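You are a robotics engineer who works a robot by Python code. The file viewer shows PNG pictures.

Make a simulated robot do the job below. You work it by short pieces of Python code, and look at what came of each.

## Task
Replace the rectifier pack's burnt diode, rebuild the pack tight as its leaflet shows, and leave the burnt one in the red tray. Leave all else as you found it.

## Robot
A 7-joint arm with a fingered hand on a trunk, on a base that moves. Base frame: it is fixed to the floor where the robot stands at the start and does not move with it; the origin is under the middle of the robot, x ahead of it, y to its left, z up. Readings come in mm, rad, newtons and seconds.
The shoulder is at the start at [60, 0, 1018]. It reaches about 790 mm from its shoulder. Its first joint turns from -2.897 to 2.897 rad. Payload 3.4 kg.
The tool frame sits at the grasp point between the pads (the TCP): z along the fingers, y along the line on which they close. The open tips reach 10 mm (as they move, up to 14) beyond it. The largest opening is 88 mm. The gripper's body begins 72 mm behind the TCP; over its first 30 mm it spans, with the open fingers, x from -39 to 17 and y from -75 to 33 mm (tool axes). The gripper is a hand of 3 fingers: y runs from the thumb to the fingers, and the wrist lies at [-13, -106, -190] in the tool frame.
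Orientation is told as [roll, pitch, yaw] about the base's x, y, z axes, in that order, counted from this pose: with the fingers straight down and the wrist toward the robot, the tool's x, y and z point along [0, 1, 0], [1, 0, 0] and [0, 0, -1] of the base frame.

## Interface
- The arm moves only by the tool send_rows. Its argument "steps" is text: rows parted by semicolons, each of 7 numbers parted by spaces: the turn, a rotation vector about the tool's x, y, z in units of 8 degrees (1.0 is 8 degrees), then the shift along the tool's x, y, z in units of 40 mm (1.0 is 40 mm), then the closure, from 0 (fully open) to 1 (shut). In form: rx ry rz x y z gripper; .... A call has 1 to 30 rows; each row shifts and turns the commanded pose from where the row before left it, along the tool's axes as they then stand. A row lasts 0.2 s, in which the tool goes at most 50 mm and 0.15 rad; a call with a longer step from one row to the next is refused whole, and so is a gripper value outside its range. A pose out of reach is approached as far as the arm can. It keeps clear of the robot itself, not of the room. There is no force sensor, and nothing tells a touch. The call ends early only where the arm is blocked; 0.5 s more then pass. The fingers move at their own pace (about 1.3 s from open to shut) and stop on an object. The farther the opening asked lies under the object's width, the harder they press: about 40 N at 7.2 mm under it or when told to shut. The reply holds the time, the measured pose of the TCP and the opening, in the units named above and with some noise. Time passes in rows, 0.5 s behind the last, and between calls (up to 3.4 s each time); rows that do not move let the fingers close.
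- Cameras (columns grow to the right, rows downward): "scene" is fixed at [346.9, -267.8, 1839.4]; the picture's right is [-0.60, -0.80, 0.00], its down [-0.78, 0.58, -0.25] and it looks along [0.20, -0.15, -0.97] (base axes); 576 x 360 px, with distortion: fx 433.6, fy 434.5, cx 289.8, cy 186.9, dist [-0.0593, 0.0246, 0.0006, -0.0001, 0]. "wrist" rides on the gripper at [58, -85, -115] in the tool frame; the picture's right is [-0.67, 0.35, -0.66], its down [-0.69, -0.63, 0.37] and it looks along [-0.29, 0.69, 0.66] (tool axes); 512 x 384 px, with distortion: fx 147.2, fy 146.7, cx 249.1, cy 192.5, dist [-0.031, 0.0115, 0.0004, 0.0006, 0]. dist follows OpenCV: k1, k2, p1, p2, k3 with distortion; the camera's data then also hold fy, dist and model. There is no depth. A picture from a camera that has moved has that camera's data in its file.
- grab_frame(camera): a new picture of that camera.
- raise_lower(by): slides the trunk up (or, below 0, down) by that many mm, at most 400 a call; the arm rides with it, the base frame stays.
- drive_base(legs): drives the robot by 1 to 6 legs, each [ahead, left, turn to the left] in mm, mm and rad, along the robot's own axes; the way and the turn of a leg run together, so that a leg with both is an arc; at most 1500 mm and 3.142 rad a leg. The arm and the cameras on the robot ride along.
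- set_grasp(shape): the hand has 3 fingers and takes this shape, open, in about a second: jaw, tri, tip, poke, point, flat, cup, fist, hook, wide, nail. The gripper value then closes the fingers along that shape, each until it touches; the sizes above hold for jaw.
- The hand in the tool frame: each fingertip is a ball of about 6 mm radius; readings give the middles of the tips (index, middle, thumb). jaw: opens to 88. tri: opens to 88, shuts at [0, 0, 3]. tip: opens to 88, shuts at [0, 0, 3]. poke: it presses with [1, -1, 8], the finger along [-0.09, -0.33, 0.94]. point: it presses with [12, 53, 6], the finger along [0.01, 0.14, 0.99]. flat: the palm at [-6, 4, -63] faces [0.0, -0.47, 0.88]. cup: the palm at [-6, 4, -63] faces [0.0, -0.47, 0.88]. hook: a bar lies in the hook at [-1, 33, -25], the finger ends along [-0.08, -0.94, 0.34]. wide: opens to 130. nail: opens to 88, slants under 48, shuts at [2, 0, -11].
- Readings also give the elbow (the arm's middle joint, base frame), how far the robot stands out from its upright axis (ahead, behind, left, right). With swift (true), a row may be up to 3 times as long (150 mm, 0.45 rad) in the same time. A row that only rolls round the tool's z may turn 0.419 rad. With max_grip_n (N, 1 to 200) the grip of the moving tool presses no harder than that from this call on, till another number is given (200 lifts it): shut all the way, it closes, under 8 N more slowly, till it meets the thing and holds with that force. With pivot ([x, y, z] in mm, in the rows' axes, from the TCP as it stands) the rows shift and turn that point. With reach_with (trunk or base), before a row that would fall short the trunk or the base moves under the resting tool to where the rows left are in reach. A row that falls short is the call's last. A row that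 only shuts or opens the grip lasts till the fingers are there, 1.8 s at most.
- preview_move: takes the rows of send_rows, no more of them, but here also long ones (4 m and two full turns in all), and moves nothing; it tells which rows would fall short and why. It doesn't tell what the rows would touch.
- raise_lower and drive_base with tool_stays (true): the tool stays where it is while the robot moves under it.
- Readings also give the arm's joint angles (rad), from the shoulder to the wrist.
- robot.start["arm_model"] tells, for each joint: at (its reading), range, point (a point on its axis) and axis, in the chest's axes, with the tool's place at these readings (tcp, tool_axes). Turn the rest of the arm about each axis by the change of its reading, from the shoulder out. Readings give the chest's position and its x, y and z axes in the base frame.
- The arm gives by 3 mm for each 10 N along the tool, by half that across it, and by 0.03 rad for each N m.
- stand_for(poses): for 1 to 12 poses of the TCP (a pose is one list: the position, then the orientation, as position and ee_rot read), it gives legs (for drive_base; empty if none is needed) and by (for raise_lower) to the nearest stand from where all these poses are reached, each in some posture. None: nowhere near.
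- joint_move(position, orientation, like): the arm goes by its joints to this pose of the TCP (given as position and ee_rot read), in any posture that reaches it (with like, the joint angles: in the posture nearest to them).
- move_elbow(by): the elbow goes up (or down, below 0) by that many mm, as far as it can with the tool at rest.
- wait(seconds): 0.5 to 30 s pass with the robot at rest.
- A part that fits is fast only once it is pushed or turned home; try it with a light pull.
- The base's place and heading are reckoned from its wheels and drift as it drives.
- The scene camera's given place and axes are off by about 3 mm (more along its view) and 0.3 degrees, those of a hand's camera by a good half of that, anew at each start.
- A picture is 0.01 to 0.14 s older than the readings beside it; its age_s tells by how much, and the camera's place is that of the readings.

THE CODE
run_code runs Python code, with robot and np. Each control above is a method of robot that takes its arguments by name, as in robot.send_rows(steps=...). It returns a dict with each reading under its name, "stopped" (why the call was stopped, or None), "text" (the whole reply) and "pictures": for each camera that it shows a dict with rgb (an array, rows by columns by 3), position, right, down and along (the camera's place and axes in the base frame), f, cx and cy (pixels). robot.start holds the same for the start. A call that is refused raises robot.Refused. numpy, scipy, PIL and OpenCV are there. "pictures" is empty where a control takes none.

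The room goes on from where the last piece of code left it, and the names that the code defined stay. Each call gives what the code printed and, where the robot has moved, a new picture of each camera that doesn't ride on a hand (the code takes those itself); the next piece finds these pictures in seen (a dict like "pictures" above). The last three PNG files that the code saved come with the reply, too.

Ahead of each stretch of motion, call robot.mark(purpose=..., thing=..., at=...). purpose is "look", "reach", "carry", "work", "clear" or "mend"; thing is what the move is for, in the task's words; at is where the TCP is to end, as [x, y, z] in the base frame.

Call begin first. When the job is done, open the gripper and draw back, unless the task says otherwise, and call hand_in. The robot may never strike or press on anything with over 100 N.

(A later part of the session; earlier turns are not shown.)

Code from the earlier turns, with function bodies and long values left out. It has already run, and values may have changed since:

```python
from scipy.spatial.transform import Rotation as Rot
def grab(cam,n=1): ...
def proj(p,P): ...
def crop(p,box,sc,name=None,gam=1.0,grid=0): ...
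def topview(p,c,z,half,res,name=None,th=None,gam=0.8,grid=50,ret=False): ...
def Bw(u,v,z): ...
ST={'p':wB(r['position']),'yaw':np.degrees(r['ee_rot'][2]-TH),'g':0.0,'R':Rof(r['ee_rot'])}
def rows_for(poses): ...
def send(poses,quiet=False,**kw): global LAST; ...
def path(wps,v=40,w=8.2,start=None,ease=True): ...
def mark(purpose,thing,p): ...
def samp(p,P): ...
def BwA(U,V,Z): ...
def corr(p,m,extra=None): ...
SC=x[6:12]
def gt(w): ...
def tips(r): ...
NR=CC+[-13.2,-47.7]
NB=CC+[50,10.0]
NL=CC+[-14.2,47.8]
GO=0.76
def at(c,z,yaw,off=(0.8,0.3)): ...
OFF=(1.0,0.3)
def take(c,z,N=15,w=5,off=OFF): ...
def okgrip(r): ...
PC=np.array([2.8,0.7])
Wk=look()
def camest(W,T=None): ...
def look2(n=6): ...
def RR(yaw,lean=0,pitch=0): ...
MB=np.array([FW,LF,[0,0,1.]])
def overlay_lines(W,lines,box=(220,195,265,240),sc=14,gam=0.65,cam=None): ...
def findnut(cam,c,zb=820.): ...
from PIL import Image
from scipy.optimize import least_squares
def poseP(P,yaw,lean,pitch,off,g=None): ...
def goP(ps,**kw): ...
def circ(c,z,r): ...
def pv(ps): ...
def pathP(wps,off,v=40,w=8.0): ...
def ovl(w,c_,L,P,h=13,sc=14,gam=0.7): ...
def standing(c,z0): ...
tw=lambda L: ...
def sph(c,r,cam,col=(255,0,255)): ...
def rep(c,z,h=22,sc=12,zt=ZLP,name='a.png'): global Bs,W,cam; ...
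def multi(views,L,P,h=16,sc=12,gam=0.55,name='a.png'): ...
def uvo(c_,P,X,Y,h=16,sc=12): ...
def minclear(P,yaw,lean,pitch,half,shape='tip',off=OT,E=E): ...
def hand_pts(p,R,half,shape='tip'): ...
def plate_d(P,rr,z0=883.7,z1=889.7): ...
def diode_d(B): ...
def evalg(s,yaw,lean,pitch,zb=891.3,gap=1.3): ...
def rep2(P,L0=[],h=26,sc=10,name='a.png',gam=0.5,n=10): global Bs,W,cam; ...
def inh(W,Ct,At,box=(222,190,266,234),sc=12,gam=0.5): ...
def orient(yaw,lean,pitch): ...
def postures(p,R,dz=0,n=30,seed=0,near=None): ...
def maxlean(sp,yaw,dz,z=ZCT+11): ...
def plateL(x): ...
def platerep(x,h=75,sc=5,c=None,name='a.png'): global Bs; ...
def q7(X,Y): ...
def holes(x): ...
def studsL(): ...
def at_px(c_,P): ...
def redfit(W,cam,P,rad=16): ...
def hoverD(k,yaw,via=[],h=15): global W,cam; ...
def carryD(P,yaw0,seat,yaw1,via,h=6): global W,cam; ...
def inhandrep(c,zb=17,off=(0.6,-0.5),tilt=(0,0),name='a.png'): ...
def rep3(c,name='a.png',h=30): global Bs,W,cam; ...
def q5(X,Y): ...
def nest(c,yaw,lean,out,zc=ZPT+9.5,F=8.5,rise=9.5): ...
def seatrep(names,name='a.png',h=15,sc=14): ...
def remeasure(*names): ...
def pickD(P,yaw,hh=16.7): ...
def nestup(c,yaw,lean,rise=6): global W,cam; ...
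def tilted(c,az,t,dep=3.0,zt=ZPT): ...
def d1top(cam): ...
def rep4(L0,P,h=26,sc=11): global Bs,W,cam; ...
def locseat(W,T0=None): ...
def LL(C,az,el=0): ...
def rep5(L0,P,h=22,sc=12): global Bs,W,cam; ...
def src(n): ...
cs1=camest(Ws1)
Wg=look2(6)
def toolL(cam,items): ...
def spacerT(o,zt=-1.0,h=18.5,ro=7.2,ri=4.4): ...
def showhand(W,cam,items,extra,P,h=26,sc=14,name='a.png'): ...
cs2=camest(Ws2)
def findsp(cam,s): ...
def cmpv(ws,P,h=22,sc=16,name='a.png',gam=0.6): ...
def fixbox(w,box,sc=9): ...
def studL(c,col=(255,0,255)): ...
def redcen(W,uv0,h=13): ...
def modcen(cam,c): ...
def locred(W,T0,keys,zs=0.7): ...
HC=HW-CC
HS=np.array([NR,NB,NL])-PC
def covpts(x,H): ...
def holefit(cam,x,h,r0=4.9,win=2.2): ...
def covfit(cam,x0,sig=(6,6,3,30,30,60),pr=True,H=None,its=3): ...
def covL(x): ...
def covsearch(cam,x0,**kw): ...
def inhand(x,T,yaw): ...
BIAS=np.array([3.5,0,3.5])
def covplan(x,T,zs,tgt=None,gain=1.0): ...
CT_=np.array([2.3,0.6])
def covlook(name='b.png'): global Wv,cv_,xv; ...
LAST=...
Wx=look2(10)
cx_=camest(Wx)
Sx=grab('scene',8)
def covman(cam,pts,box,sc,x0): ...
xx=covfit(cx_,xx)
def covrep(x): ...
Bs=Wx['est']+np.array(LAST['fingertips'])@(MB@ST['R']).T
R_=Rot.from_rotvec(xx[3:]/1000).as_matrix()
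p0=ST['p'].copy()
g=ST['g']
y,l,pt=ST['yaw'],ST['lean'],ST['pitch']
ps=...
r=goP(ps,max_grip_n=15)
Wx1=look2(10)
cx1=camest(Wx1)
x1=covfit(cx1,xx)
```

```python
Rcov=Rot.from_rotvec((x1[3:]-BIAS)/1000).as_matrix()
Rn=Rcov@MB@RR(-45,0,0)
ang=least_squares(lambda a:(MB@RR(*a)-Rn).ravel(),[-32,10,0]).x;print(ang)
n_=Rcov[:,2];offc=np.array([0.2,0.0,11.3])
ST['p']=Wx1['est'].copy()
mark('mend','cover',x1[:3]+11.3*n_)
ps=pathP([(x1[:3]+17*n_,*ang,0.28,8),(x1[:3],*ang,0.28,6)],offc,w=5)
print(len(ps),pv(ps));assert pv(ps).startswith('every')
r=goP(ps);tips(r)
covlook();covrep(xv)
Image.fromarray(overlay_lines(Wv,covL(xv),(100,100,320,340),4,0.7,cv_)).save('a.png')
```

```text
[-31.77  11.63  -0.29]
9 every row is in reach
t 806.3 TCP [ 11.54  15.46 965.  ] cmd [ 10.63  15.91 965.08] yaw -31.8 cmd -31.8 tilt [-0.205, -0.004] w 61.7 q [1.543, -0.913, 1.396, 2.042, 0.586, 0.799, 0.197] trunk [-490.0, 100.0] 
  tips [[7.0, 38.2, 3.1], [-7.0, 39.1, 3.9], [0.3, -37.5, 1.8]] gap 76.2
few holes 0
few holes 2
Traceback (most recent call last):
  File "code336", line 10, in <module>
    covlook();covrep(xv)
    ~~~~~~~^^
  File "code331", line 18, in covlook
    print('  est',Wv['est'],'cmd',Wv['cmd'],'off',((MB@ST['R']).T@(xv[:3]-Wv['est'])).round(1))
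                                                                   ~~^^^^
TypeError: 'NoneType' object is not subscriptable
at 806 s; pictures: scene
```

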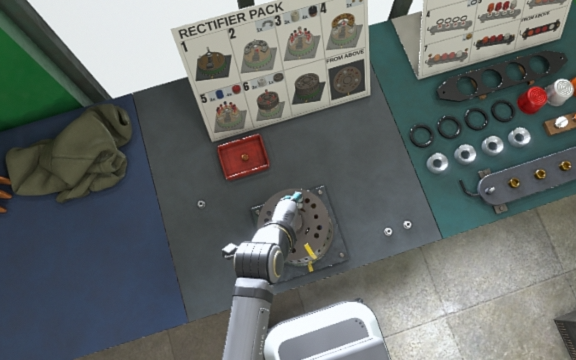

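```python
def covlook(x0=None,name='b.png'):
    global Wv,cv_,xv
    Wv=look2(10);cv_=camest(Wv)
    if x0 is None: x0=np.r_[Wv['est']+MB@ST['R']@offc,BIAS]
    xv=covfit(cv_,x0)
    if xv is None: xv=covsearch(cv_,x0)
    Image.fromarray(overlay_lines(Wv,covL(xv) if xv is not None else [],(100,100,320,340),4,0.7,cv_)).save('a.png')
    if xv is None: return
    print('  est',Wv['est'],'cmd',Wv['cmd'],'off',((MB@ST['R']).T@(xv[:3]-Wv['est'])).round(1))
    print('  holes-studs',(covpts(xv,HS+[0.5,0.1])[:,:2]-np.array([NR,NB,NL])).round(1).tolist())
    Ls=covL(xv)[:16]+[(circ(c_,945.5,4),(255,0,255)) for c_ in (NL,NB,NR)]
    Image.fromarray(np.vstack([np.hstack([ovl(Wv,cv_,l,np.r_[c_,xv[2]],h=11,sc=22,gam=0.6) for c_ in(NL,NB)]) for l in([],Ls)])).save(name)
covlook(x1);covrep(xv)
o=(MB@ST['R']).T@(xv[:3]-Wv['est']);assert abs(o[0])<2 and abs(o[1])<3 and 9.5<o[2]<13
pq=poseP(ST['p'],ST['yaw'],ST['lean'],ST['pitch'],(0,0,0),gt(26))
r=goP([pq]*3,max_grip_n=15);tips(r)
covlook(xv);covrep(xv)
```

```text
cover [   9.54   13.9   953.56 -163.21  121.8   233.98] n 8 [0, 1, 2, 3, 4, 5, 11, 12] rms 0.16 r 5.45
  est [ 10.97  16.51 965.12] cmd [ 10.63  15.91 965.08] off [-0.6  0.1 11.9]
  holes-studs [[19.1, 12.3], [3.1, 23.8], [-3.7, 8.2]]
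  tilt 11.6 deg toward 60 knob top [ 11.   16.4 967.7] skirt centre [  4.1   4.4 900.4]
    R [-32.3 -52.3 -20.6]
    B [ 41.4 -12.1  -4.2]
    L [-12.2  39.6  -4. ]
    bearing [ -7.7  -9.2 -15.3]
    lowest skirt [ 42.8  65.1 885.6] r 75.8 highest 915.2
t 807.7 TCP [ 11.52  14.92 965.1 ] cmd [ 10.63  15.91 965.08] yaw -31.8 cmd -31.8 tilt [-0.205, -0.004] w 37.3 q [1.543, -0.913, 1.396, 2.044, 0.586, 0.799, 0.197] trunk [-490.0, 100.0] 
  tips [[7.0, 24.2, 2.9], [-6.3, 24.4, 2.8], [0.1, -25.2, 2.2]] gap 49.5
  cover [  10.21   13.76  953.97 -162.32  120.15  223.4 ] n 9 [0, 1, 2, 3, 4, 5, 10, 11, 12] rms 0.12 r 5.36
  est [ 10.94  16.   965.2 ] cmd [ 10.63  15.91 965.08] off [ 0.   0.5 11.5]
  holes-studs [[19.3, 12.1], [4.0, 23.2], [-2.6, 8.3]]
  tilt 11.5 deg toward 60 knob top [ 11.7  16.3 968.1] skirt centre [  4.8   4.4 900.8]
    R [-32.4 -52.3 -21. ]
    B [ 41.  -11.3  -4.6]
    L [-13.2  39.8  -4.5]
    bearing [ -8.2  -9.  -15.7]
    lowest skirt [ 44.1  64.7 886.1] r 76.1 highest 915.5
at 808 s; pictures: scene, a.png, b.png
```

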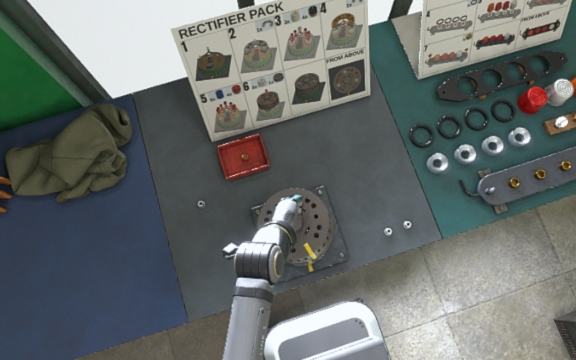

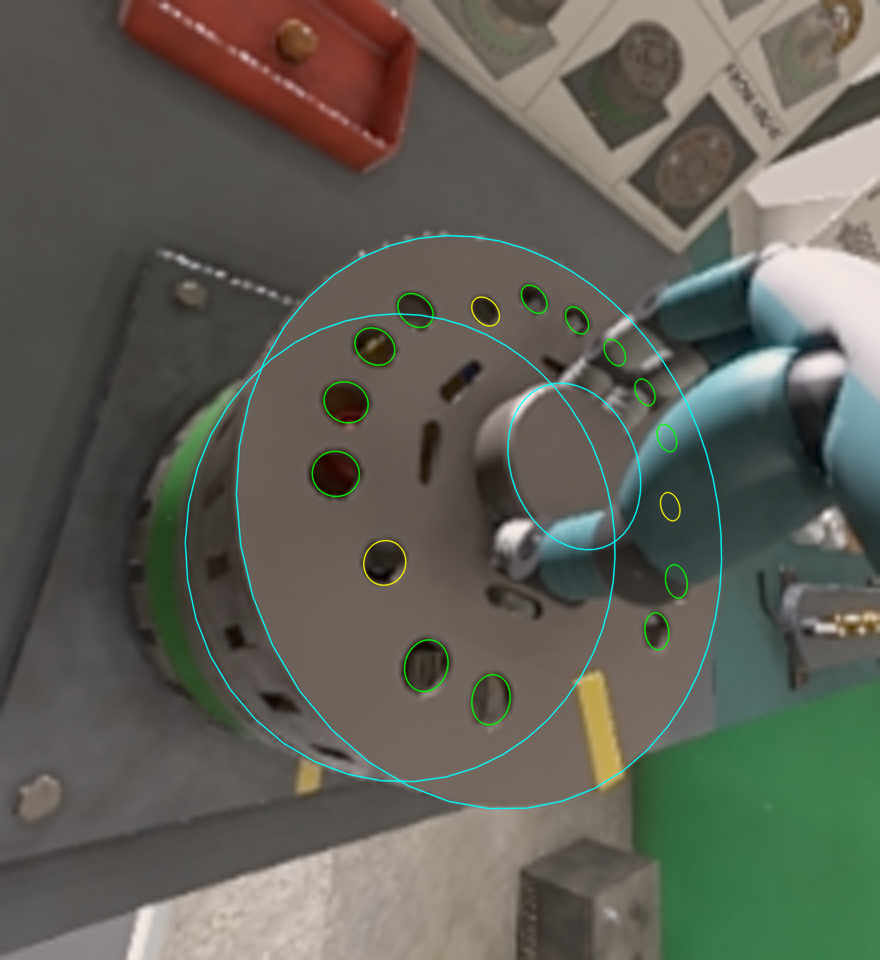

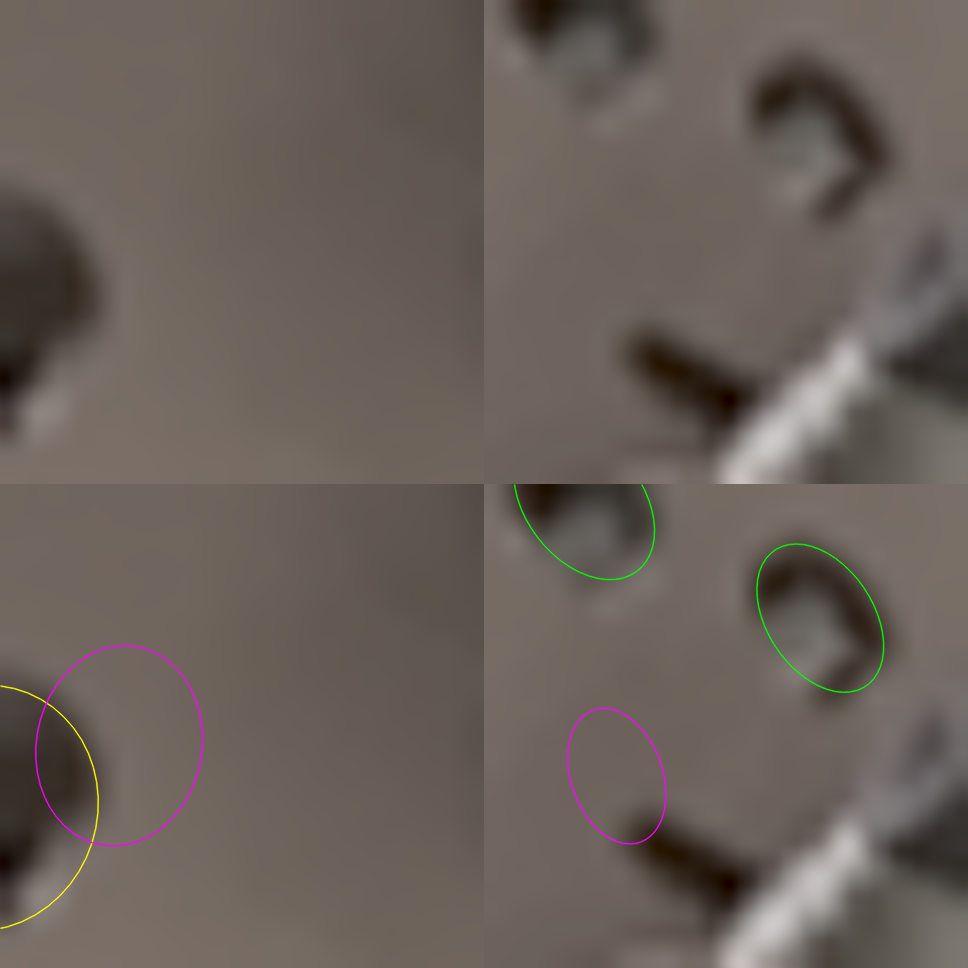

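```python
ST['p']=Wv['est'].copy()
_,offc,angf=covplan(xv,ST['p'].copy(),[950])
a0=np.array([ST['yaw'],ST['lean'],ST['pitch']]);Rrel=(MB@ST['R']).T@Rot.from_rotvec((xv[3:]-BIAS)/1000).as_matrix()
mix=lambda t:a0+(angf-a0)*t
wp=[(np.r_[8.3,10.6,954.6],*mix(0.08),None,3),(np.r_[4.8,4.6,953.0],*mix(0.55),None,3),(np.r_[CT_,950.3],*angf,None,3)]
ps=pathP(wp,offc,w=2.6)
an=np.radians(np.linspace(-123,124,60));edge=np.vstack([np.c_[PC[0]+66*np.cos(an),PC[1]+66*np.sin(an),z+0*an] for z in(908.6,914.6,890,884)])
for q in ps:
    Rb=MB@q[3];c_=q[0]+Rb@offc;Rcv=Rb@Rrel;e=(edge-c_)@Rcv;m=e[:,2]>-55
    print(c_.round(1),'wall gap %.1f'%(72-np.linalg.norm(e[m,:2],axis=1).max()),'stud gap',(-4.5-((np.c_[np.array([NR,NB,NL]),[945.5]*3]-c_)@Rcv)[:,2]).round(1))
assert pv(ps).startswith('every')
mark('mend','cover',ps[-1][0])
r=goP(ps);tips(r)
covlook()
```

```text
off [ 0.   0.5 11.5] angles [-44.37  -0.07   0.15]
[  9.5  12.6 954.3] wall gap 1.8 stud gap [16.4  0.2  0.1]
[  8.1  10.2 954.6] wall gap 3.7 stud gap [15.3  0.2  0.3]
[  6.8   8.1 954.3] wall gap 4.5 stud gap [13.   0.   0.4]
[  5.9   6.5 953.8] wall gap 4.8 stud gap [10.6 -0.1  0.5]
[  5.1   5.  953.2] wall gap 5.0 stud gap [ 8.3 -0.1  0.6]
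[  4.2   3.6 952.5] wall gap 5.2 stud gap [6.  0.  0.7]
[  3.4   2.3 951.7] wall gap 5.4 stud gap [3.7 0.1 0.6]
[  2.6   1.1 950.8] wall gap 5.4 stud gap [1.4 0.2 0.4]
[  2.3   0.6 950.3] wall gap 5.5 stud gap [0.3 0.3 0.3]
t 809.8 TCP [  1.34   1.23 960.6 ] cmd [  1.94   0.91 961.76] yaw -44.3 cmd -44.4 tilt [-0.002, 0.004] w 37.0 q [1.522, -0.902, 1.33, 2.138, 0.681, 0.78, 0.34] trunk [-490.0, 100.0] 
  tips [[7.8, 24.2, 2.9], [-6.3, 24.4, 2.8], [-0.8, -25.0, 2.6]] gap 49.3
  cover [  1.56   1.59 949.56  11.8   -7.06  21.32] n 9 [0, 1, 2, 3, 4, 5, 10, 11, 12] rms 0.24 r 5.23
  est [  1.1    1.65 961.29] cmd [  1.94   0.91 961.76] off [ 0.3  0.4 11.7]
  holes-studs [[0.3, 0.7], [-1.0, 2.0], [-1.8, 0.7]]
at 810 s; pictures: scene, a.png, b.png
```

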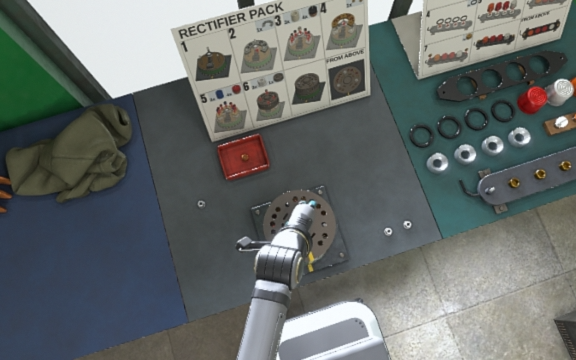

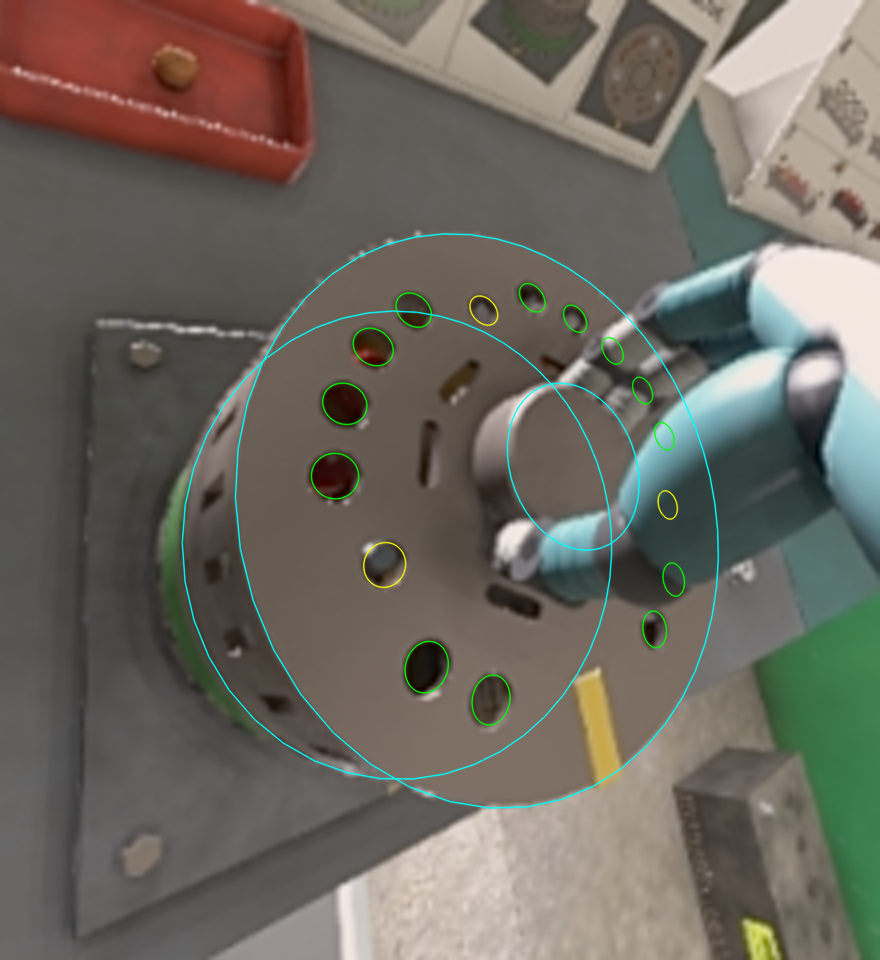

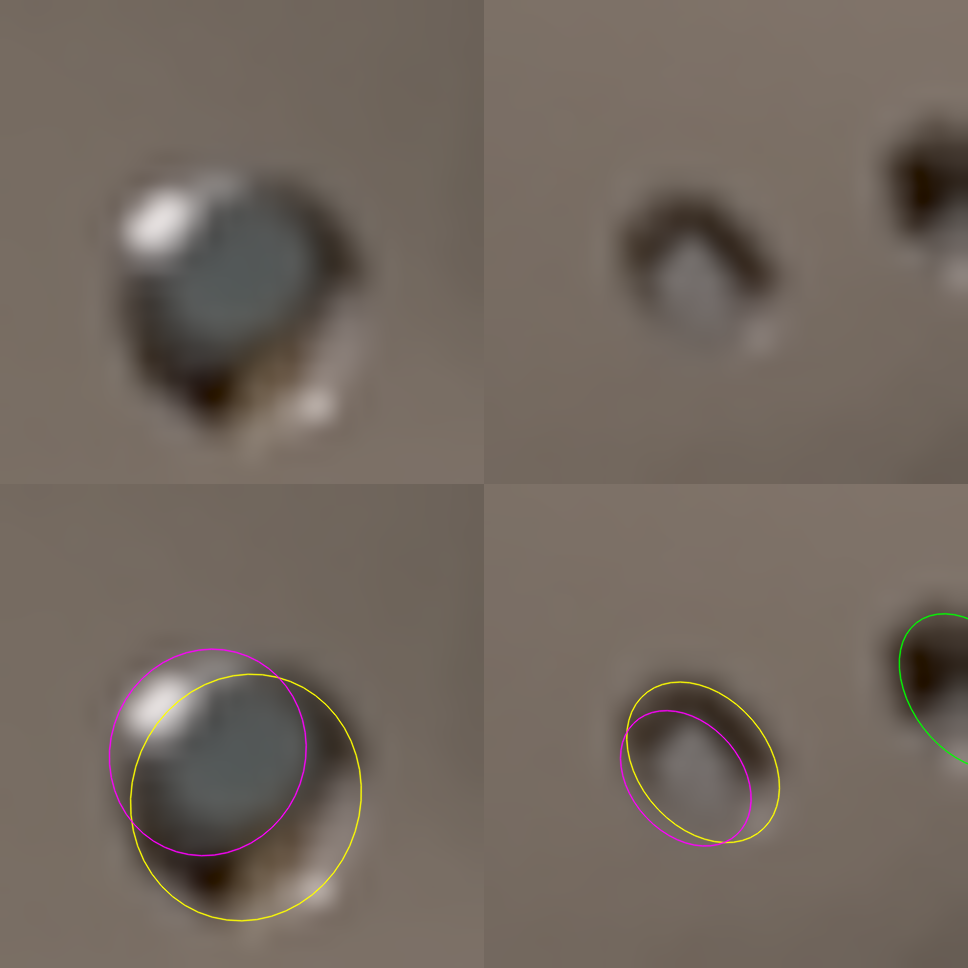

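```python
ST['p']=ST['p']+0  # relative correction
c0=ST['p']+MB@ST['R']@offc;a_=np.array([ST['yaw']-1.05,ST['lean'],ST['pitch']])
ps=[poseP(c0+d,*a_,offc) for d in([0.7,-1.3,0.2],[0.7,-1.3,-1.2],[0.7,-1.3,-2.8],[0.7,-1.3,-4.5])]
r=goP(ps);tips(r)
covlook()
```

```text
t 810.9 TCP [  2.01   0.2  955.5 ] cmd [  2.64  -0.39 957.26] yaw -45.2 cmd -45.4 tilt [-0.001, 0.004] w 37.0 q [1.534, -0.913, 1.347, 2.138, 0.684, 0.777, 0.361] trunk [-490.0, 100.0] 
  tips [[7.8, 24.2, 2.9], [-6.3, 24.4, 2.8], [-0.8, -25.0, 2.6]] gap 49.3
  cover [  2.62   0.54 944.3   11.93   0.62   0.48] n 8 [0, 1, 2, 3, 4, 5, 11, 12] rms 0.15 r 5.34
  est [  2.22   0.61 955.92] cmd [  2.64  -0.39 957.26] off [ 0.2  0.4 11.6]
  holes-studs [[0.3, -0.1], [0.3, -0.0], [0.3, -0.1]]
at 811 s; pictures: scene, a.png, b.png
```

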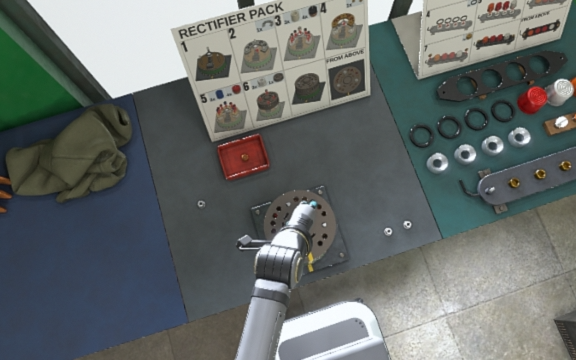

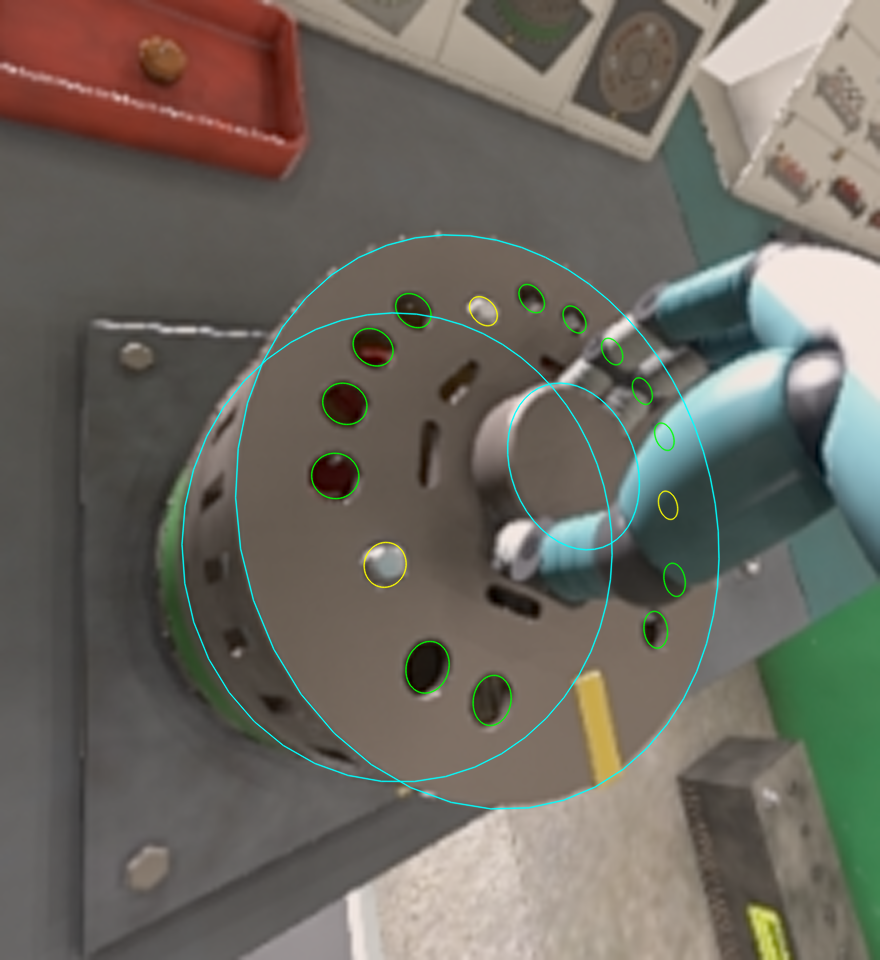

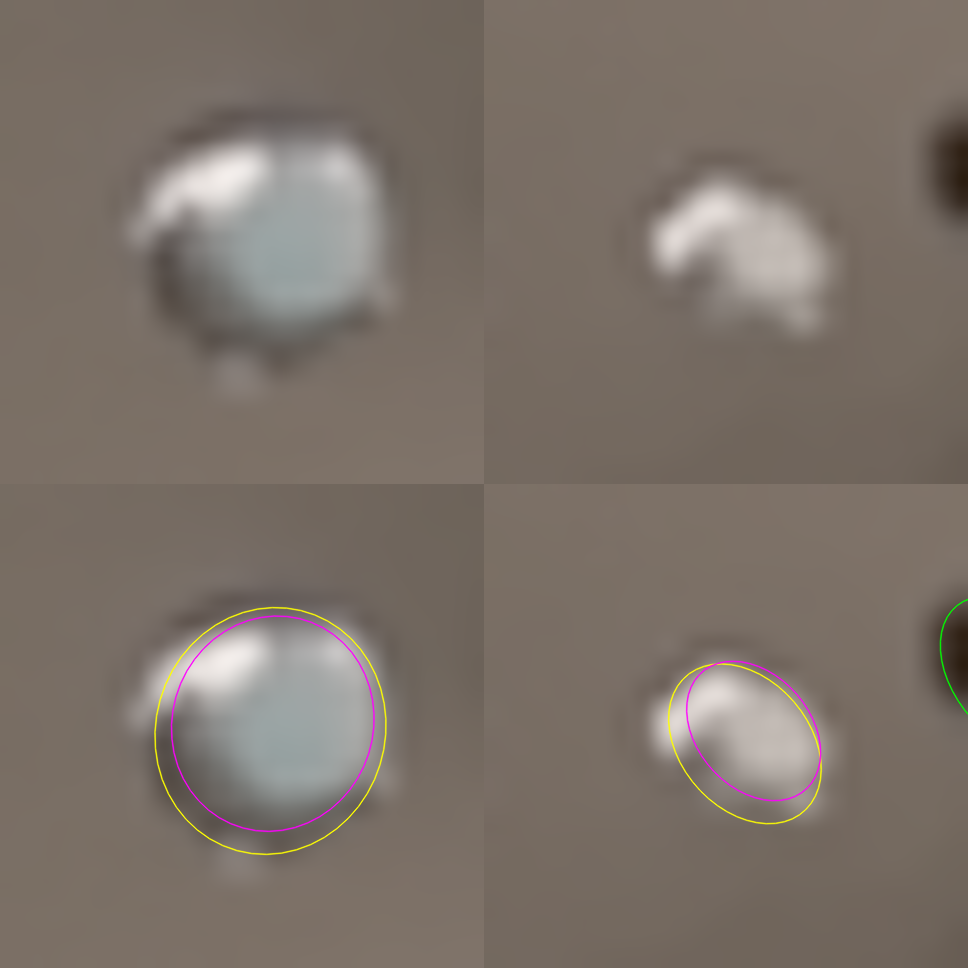

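```python
mark('carry','cover',ST['p']+[0,0,-7.2])
c0=ST['p']+MB@ST['R']@offc;a_=np.array([ST['yaw'],0,0])
ps=[poseP(c0+d,*a_,offc) for d in([0,0,-2],[0,0,-4.3],[0,0,-6.2],[0,0,-7.4])]
r=goP(ps);tips(r)
covlook()
Image.fromarray(np.hstack([crop(Wk,(100,120,290,330),4,gam=0.7),crop(Wv,(100,120,290,330),4,gam=0.7)])).save('c.png')
```

```text
t 812.1 TCP [  2.73   0.55 950.  ] cmd [  2.63  -0.35 949.86] yaw -45.3 cmd -45.4 tilt [-0.001, 0.003] w 34.0 q [1.539, -0.913, 1.368, 2.152, 0.695, 0.752, 0.363] trunk [-490.0, 100.0] 
  tips [[7.4, 22.7, 3.1], [-6.5, 23.9, 2.5], [-0.4, -21.1, 2.1]] gap 44.4
  cover [  3.49   0.87 938.11   3.31  -0.42   2.47] n 9 [0, 1, 2, 3, 4, 5, 10, 11, 12] rms 0.08 r 5.36
  est [  2.67   0.65 949.78] cmd [  2.63  -0.35 949.86] off [ 0.7  0.4 11.7]
  holes-studs [[1.3, 0.2], [1.2, 0.4], [1.1, 0.2]]
at 812 s; pictures: scene, a.png, b.png, c.png
```

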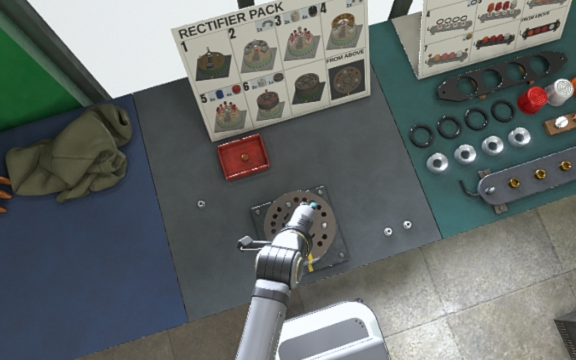

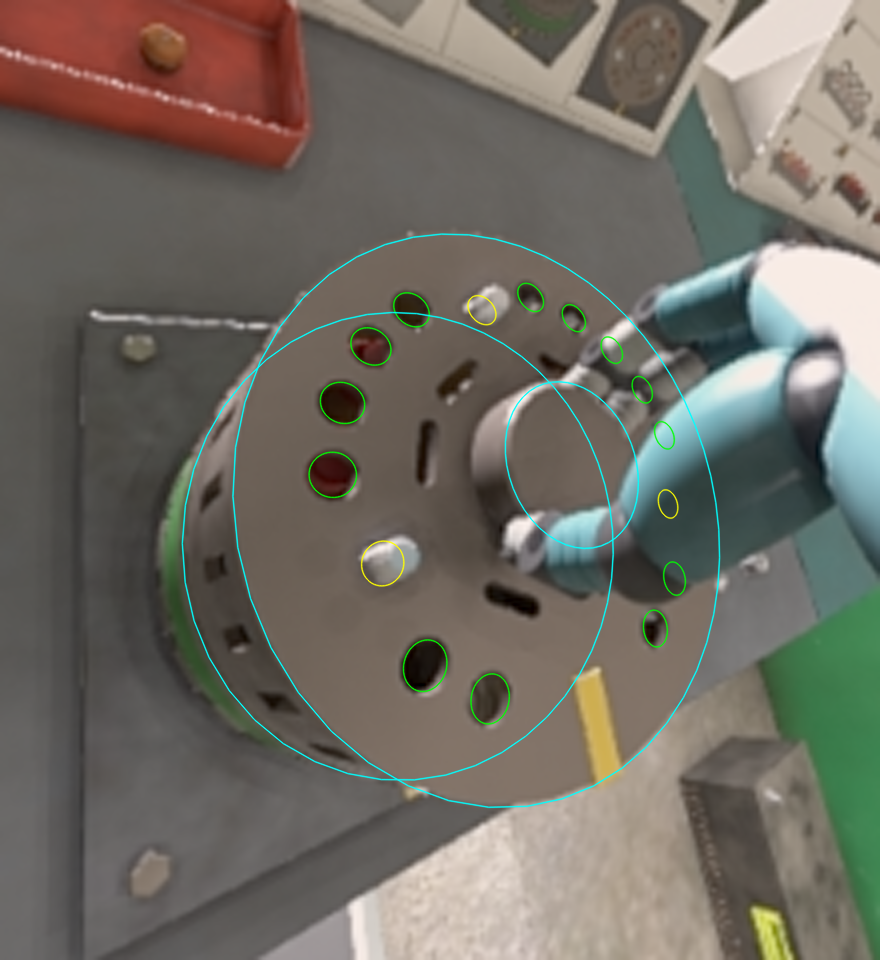

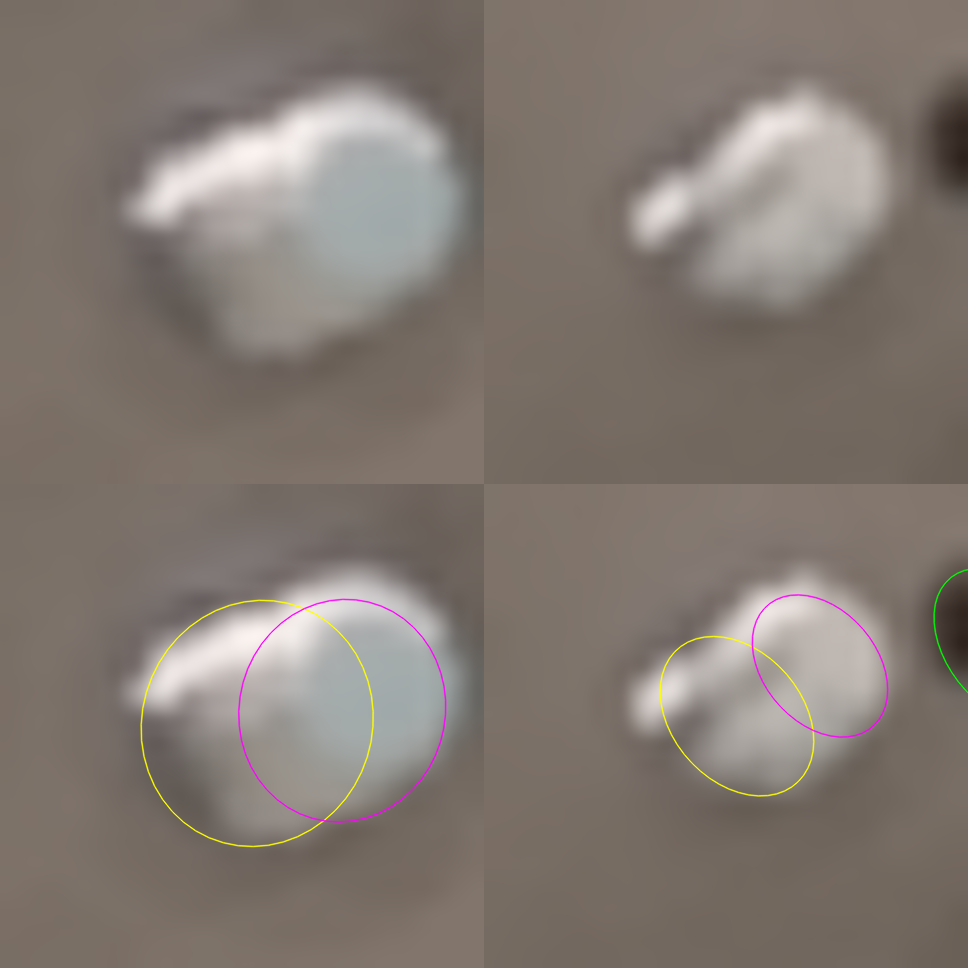

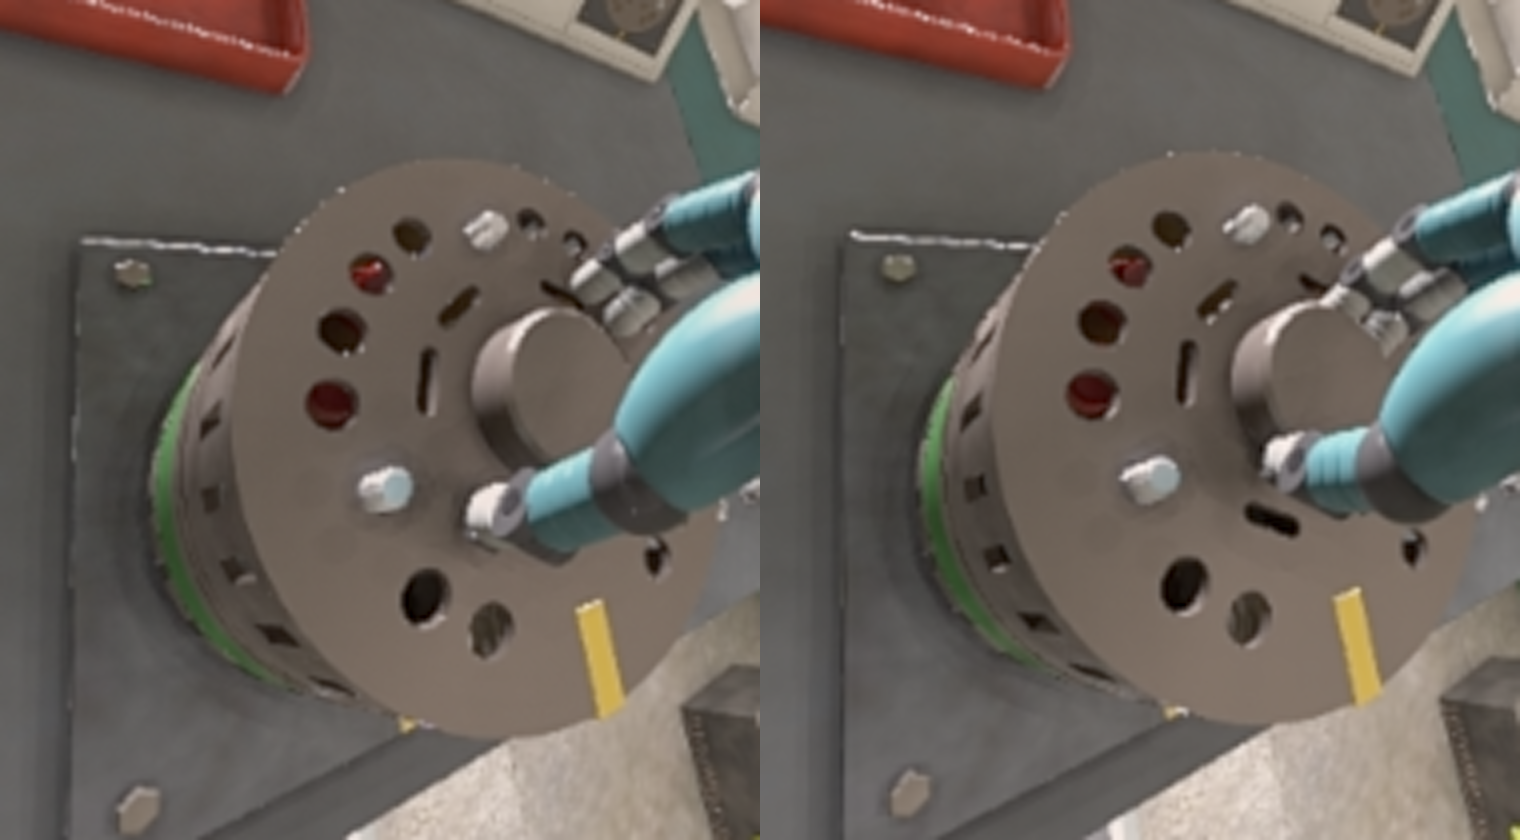

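```python
mark('clear','cover',[2,-8,985])
p0=ST['p'].copy();y=ST['yaw']
r=send([(p0+[0,0,0.5],y,0.36),(p0+[0,0,0.5],y,0.36)],quiet=True);tips(r)
r=send([(p0+[0,0,7],y,0.36),(p0+[0,-1,20],y,0.36),(p0+[-2,-8,33],y+2,0.45)]);ST['lean']=0;ST['pitch']=0
Wy=look2(10);cy_=camest(Wy);xy=covfit(cy_,np.r_[2.4,0.7,937.4,BIAS]);print(Wy['est'],Wy['cmd'])
Sx=grab('scene',10);cs_=corr(Sx,SC)
NUT={'a':np.array([-58,-202.]),'b':np.array([-56,-254.]),'c':np.array([140.6,203.4])}
Image.fromarray(np.hstack([topview(cs_,Bw(*NUT[k],0),831.4,20,0.1,grid=5) for k in NUT])).save('b.png')
for k in 'ab':
    for cm in(cs1,camest(Wg),cs2): 
        try: print(k,findnut(cm,NUT[k]))
        except Exception as e: print(k,e)
Ls=covL(xy)[:13]+[(circ(c_,945.5,4),(255,0,255)) for c_ in (NL,NB,NR)]
Image.fromarray(overlay_lines(Wy,Ls,(130,140,290,310),5,0.7,cy_)).save('a.png')
```

```text
tips [[7.9, 33.1, 2.7], [-8.0, 34.5, 3.1], [0.0, -35.6, 2.5]] gap 69.4
t 815.0 TCP [  0.55  -7.5  982.5 ] cmd [  0.63  -8.35 982.86] yaw -43.5 cmd -43.4 tilt [0.0, 0.003] w 46.6 q [1.515, -0.881, 1.262, 2.117, 0.661, 0.817, 0.291] trunk [-490.0, 100.0] 
  cover [  3.99   0.44 937.75   3.62   4.     1.02] n 12 [0, 1, 2, 3, 4, 5, 6, 7, 8, 10, 11, 12] rms 0.14 r 5.32
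[  1.12  -7.64 982.76] [  0.63  -8.35 982.86]
a (array([ -55.  , -201.83]), np.float64(3.4282555717740935), np.float64(0.14962005929683908), 32)
a (array([ -54.05, -201.25]), np.float64(3.396041442936197), np.float64(0.1168354976699928), 32)
a (array([ -54.01, -201.79]), np.float64(3.3337855559927214), np.float64(0.10912970571305292), 32)
b (array([ -53.4 , -251.08]), np.float64(3.310585231342502), np.float64(0.11192957859827568), 32)
b (array([ -52.47, -250.72]), np.float64(3.386421879727778), np.float64(0.15129865398790265), 24)
b (array([ -52.49, -251.28]), np.float64(3.374597581048952), np.float64(0.09461241421484967), 32)
at 815 s; pictures: scene, b.png, a.png
```

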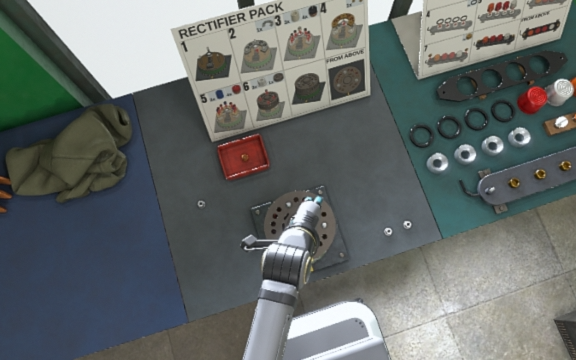

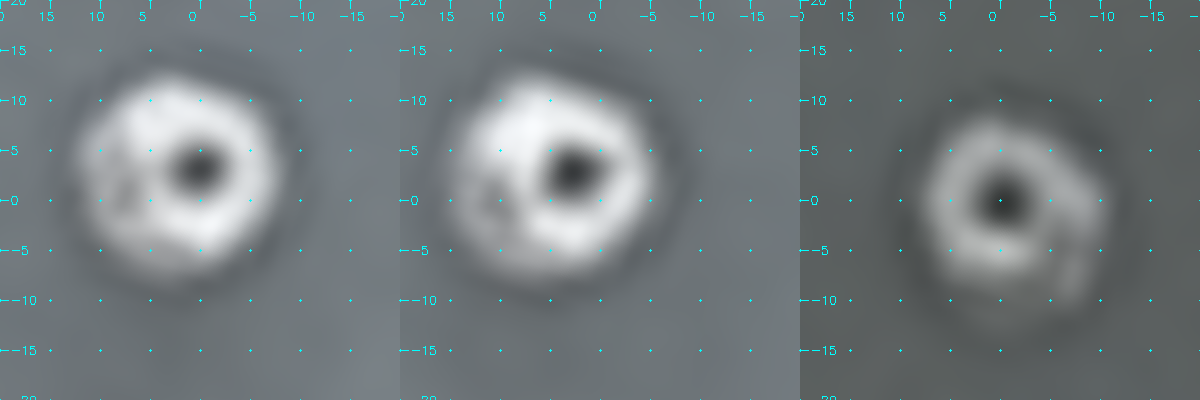

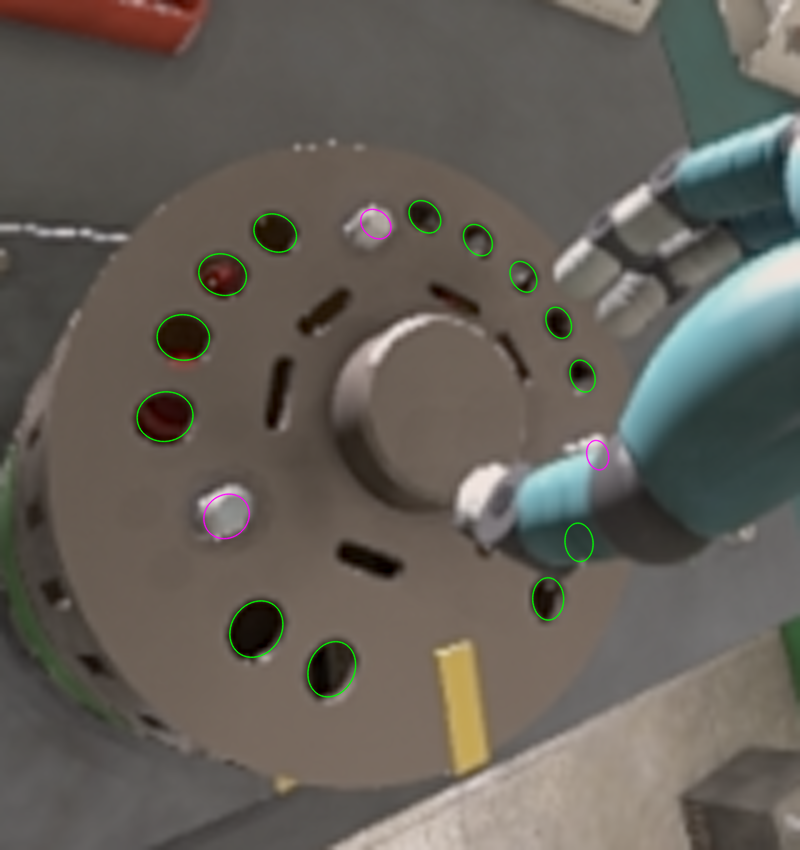

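```python
NUT={'a':np.array([-54.5,-201.7]),'b':np.array([-53,-251.3]),'c':np.array([140.3,203.3])}
def hexfit(cam,c,z,pr=True):
    an=np.radians(np.arange(0,360,5));rr=np.arange(5.0,9.2,0.1)
    col,uv=samp(cam,BwA(c[0]+np.cos(an)[:,None]*rr,c[1]+np.sin(an)[:,None]*rr,z));Lm=col.mean(-1);G=np.abs(np.gradient(Lm,axis=1))
    sc=[]
    for ph in range(60):
        d=(np.degrees(an)-ph+30)%60-30;r_=6.5/np.cos(np.radians(d));sc.append(np.mean([np.interp(r_[i],rr,G[i]) for i in range(len(an))]))
    return int(np.argmax(sc)),round(max(sc)/min(sc),2)
ims=[]
for k in 'ab':
    for cm in(camest(Wg),cs2):
        f=findnut(cm,NUT[k]);print(k,hexfit(cm,f[0],831.4));ims.append(topview(cm,Bw(*f[0],0),831.4,14,0.08,grid=5))
Image.fromarray(np.hstack(ims)).save('a.png')
def pvfull(ps):
    rows,_=rows_for(ps);return robot.preview_move(steps='; '.join(rows[:30]))['text'][:420]
src('rows_for')
for c_,nm in((NR,'R'),(NB,'B'),(NL,'L')):
    for y0,y1 in((158,-142),(119,-121),(100,-140)):
        ps=[(np.r_[-54,-200,900],0,GO),(np.r_[-54,-200,831],0,GO),(np.r_[-54,-200,900],0,GO),(np.r_[-30,-100,975],40,GO)]+[(np.r_[c_,965],y,GO) for y in np.linspace(60,y0,4)]+[(np.r_[c_,952],y,GO) for y in np.linspace(y0,y1,11)]
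        print(nm,y0,y1,pvfull(ps))
```

```text
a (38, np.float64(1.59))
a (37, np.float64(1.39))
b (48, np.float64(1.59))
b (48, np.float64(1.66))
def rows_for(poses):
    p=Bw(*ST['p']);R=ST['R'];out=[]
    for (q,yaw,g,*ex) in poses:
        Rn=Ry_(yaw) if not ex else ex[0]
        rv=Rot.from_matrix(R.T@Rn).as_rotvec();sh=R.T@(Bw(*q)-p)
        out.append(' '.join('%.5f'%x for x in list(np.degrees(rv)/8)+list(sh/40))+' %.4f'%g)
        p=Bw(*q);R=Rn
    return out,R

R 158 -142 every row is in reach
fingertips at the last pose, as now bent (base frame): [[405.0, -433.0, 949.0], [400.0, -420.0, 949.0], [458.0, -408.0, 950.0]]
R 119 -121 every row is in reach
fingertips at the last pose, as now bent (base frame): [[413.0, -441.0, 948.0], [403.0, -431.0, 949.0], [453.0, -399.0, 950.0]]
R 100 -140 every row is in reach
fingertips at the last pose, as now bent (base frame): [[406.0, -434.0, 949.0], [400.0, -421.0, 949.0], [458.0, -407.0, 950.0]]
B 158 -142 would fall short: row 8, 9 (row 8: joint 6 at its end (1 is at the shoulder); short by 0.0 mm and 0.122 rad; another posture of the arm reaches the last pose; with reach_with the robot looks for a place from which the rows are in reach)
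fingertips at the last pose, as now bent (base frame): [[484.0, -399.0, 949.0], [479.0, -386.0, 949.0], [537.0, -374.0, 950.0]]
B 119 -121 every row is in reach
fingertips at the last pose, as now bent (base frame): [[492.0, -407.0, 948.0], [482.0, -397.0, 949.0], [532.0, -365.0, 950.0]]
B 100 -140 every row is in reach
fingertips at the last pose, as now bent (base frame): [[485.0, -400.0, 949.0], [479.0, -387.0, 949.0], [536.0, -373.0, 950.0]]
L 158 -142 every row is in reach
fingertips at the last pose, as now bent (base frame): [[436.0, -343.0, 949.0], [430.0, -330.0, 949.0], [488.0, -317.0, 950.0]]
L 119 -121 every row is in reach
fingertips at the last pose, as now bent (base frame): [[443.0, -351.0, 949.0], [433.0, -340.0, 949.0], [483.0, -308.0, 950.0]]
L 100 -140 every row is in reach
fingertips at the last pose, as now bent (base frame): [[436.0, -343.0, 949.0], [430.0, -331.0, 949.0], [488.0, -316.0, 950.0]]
at 815 s; pictures: scene, a.png
```

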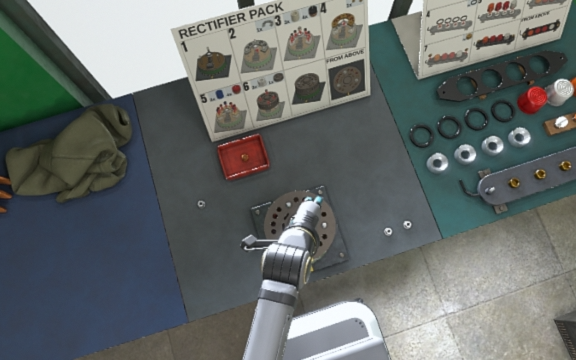

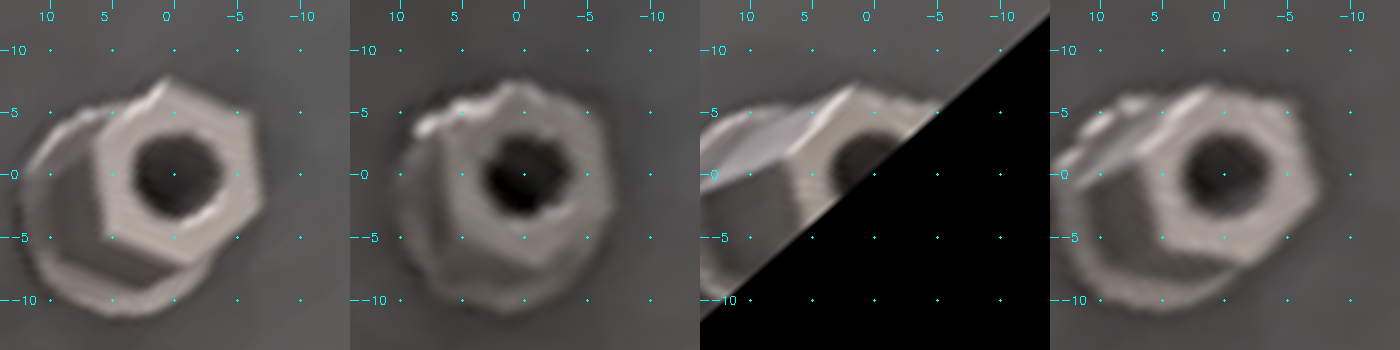

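```python
ST['p']=Wy['est'].copy();na=NUT['a'];yn=-22.5
mark('reach','nut',at(na,831.2,yn,OFF))
ps=path([(np.r_[-20,-85,975],-36,0.62),(np.r_[-48,-180,915],-25,0.72),(at(na,875,yn,OFF),yn,0.72),(at(na,852,yn,OFF),yn,0.72,20)],v=40)
assert pv(ps).startswith('every')
r=send(ps,max_grip_n=12);assert 'short' not in r['text']
Wna=look2(8);cna=camest(Wna);print(Wna['est'],Wna['cmd'])
fa=findnut(cna,na);print(fa,hexfit(cna,fa[0],831.4) if fa else None)
topview(cna,Bw(*na,0),831.4,20,0.06,name='a.png',grid=5);
```

```text
t 817.6 TCP [ -55.37 -204.45  850.4 ] cmd [ -55.16 -202.51  852.  ] yaw -22.3 cmd -22.5 tilt [0.001, 0.005] w 26.1 q [1.492, 0.216, 0.855, 2.354, 0.616, 0.033, -0.915] trunk [-490.0, 100.0] 
[ -56.27 -203.9   851.5 ] [ -55.16 -202.51  852.  ]
(array([ -54.51, -201.77]), np.float64(3.3661514347059147), np.float64(0.17294420244327746), 29) (41, np.float64(1.24))
at 818 s; pictures: scene, a.png
```

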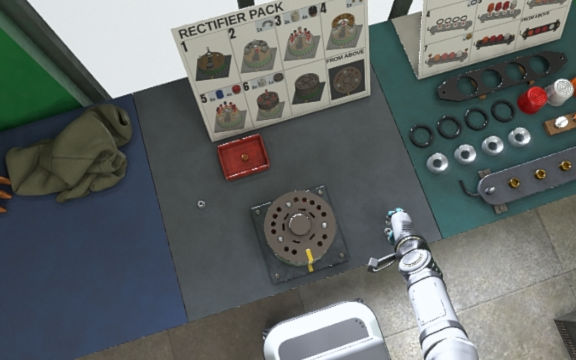

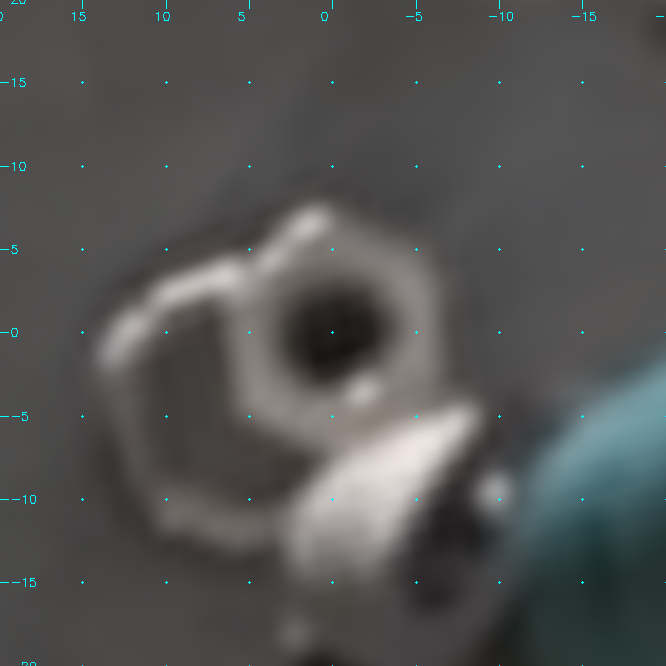

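```python
ST['p']=Wna['est'].copy();na=fa[0].copy()
ps=path([(at(na,831.0,yn,OFF),yn,0.72,8)]);assert pv(ps).startswith('every')
r=send(ps);assert 'short' not in r['text']
mark('carry','nut',at(NR,953,158,OFF))
r=take(na,831.0,N=12,w=5,off=OFF);print(okgrip(r))
Wng=look2(8);cng=camest(Wng);cng['true']=Wng['est'];print(Wng['est'],Wng['cmd'])
def hexp(o,z,ph,r=7.5):
    a=np.radians(ph+30+60*np.arange(7));return np.c_[o[0]+r*np.cos(a),o[1]+r*np.sin(a),z+0*a]
def nutT(o,zb,ph=30):
    return [(hexp(o,zb-11.4,ph),(255,255,0)),(circ(o,zb-11.4,3.4),(255,255,0)),(circ(o,zb,8.7),(0,255,0))]
showhand(Wng,cng,nutT(OFF,Wng['est'][2]-820),[],np.r_[na,826],h=20,sc=18)
g=ST['g'];p0=ST['p'].copy()
psC=path([(p0+[0,0,25],yn,g),(np.r_[-45,-175,935],25,g),(np.r_[-25,-100,978],95,g),(at(NR,974,150,OFF),150,g),(at(NR,962,158,OFF),158,g,12)],v=36,w=17)
print(len(psC),pvfull(psC))
print(pvfull([psC[i] for i in(2,5,8,11,-1)]+[(at(NR,952,y,OFF),y,g) for y in np.linspace(158,-142,11)]))
```

```text
t 818.8 TCP [ -53.76 -201.78  831.6 ] cmd [ -55.17 -202.58  831.  ] yaw -22.3 cmd -22.5 tilt [0.001, 0.005] w 26.1 q [1.456, 0.311, 0.826, 2.358, 0.59, -0.054, -0.929] trunk [-490.0, 100.0] 
  tips [[6.0, 10.8, 2.8], [-8.1, 11.6, 3.1], [-0.4, -8.6, 2.7]] gap 19.8
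True
[ -53.58 -201.73  832.05] [ -55.17 -202.58  831.  ]
14 every row is in reach
fingertips at the last pose, as now bent (base frame): [[420.0, -415.0, 959.0], [429.0, -403.0, 959.0], [439.0, -422.0, 960.0]]
every row is in reach
fingertips at the last pose, as now bent (base frame): [[424.0, -426.0, 949.0], [418.0, -412.0, 949.0], [440.0, -413.0, 950.0]]
at 820 s; pictures: scene, a.png
```

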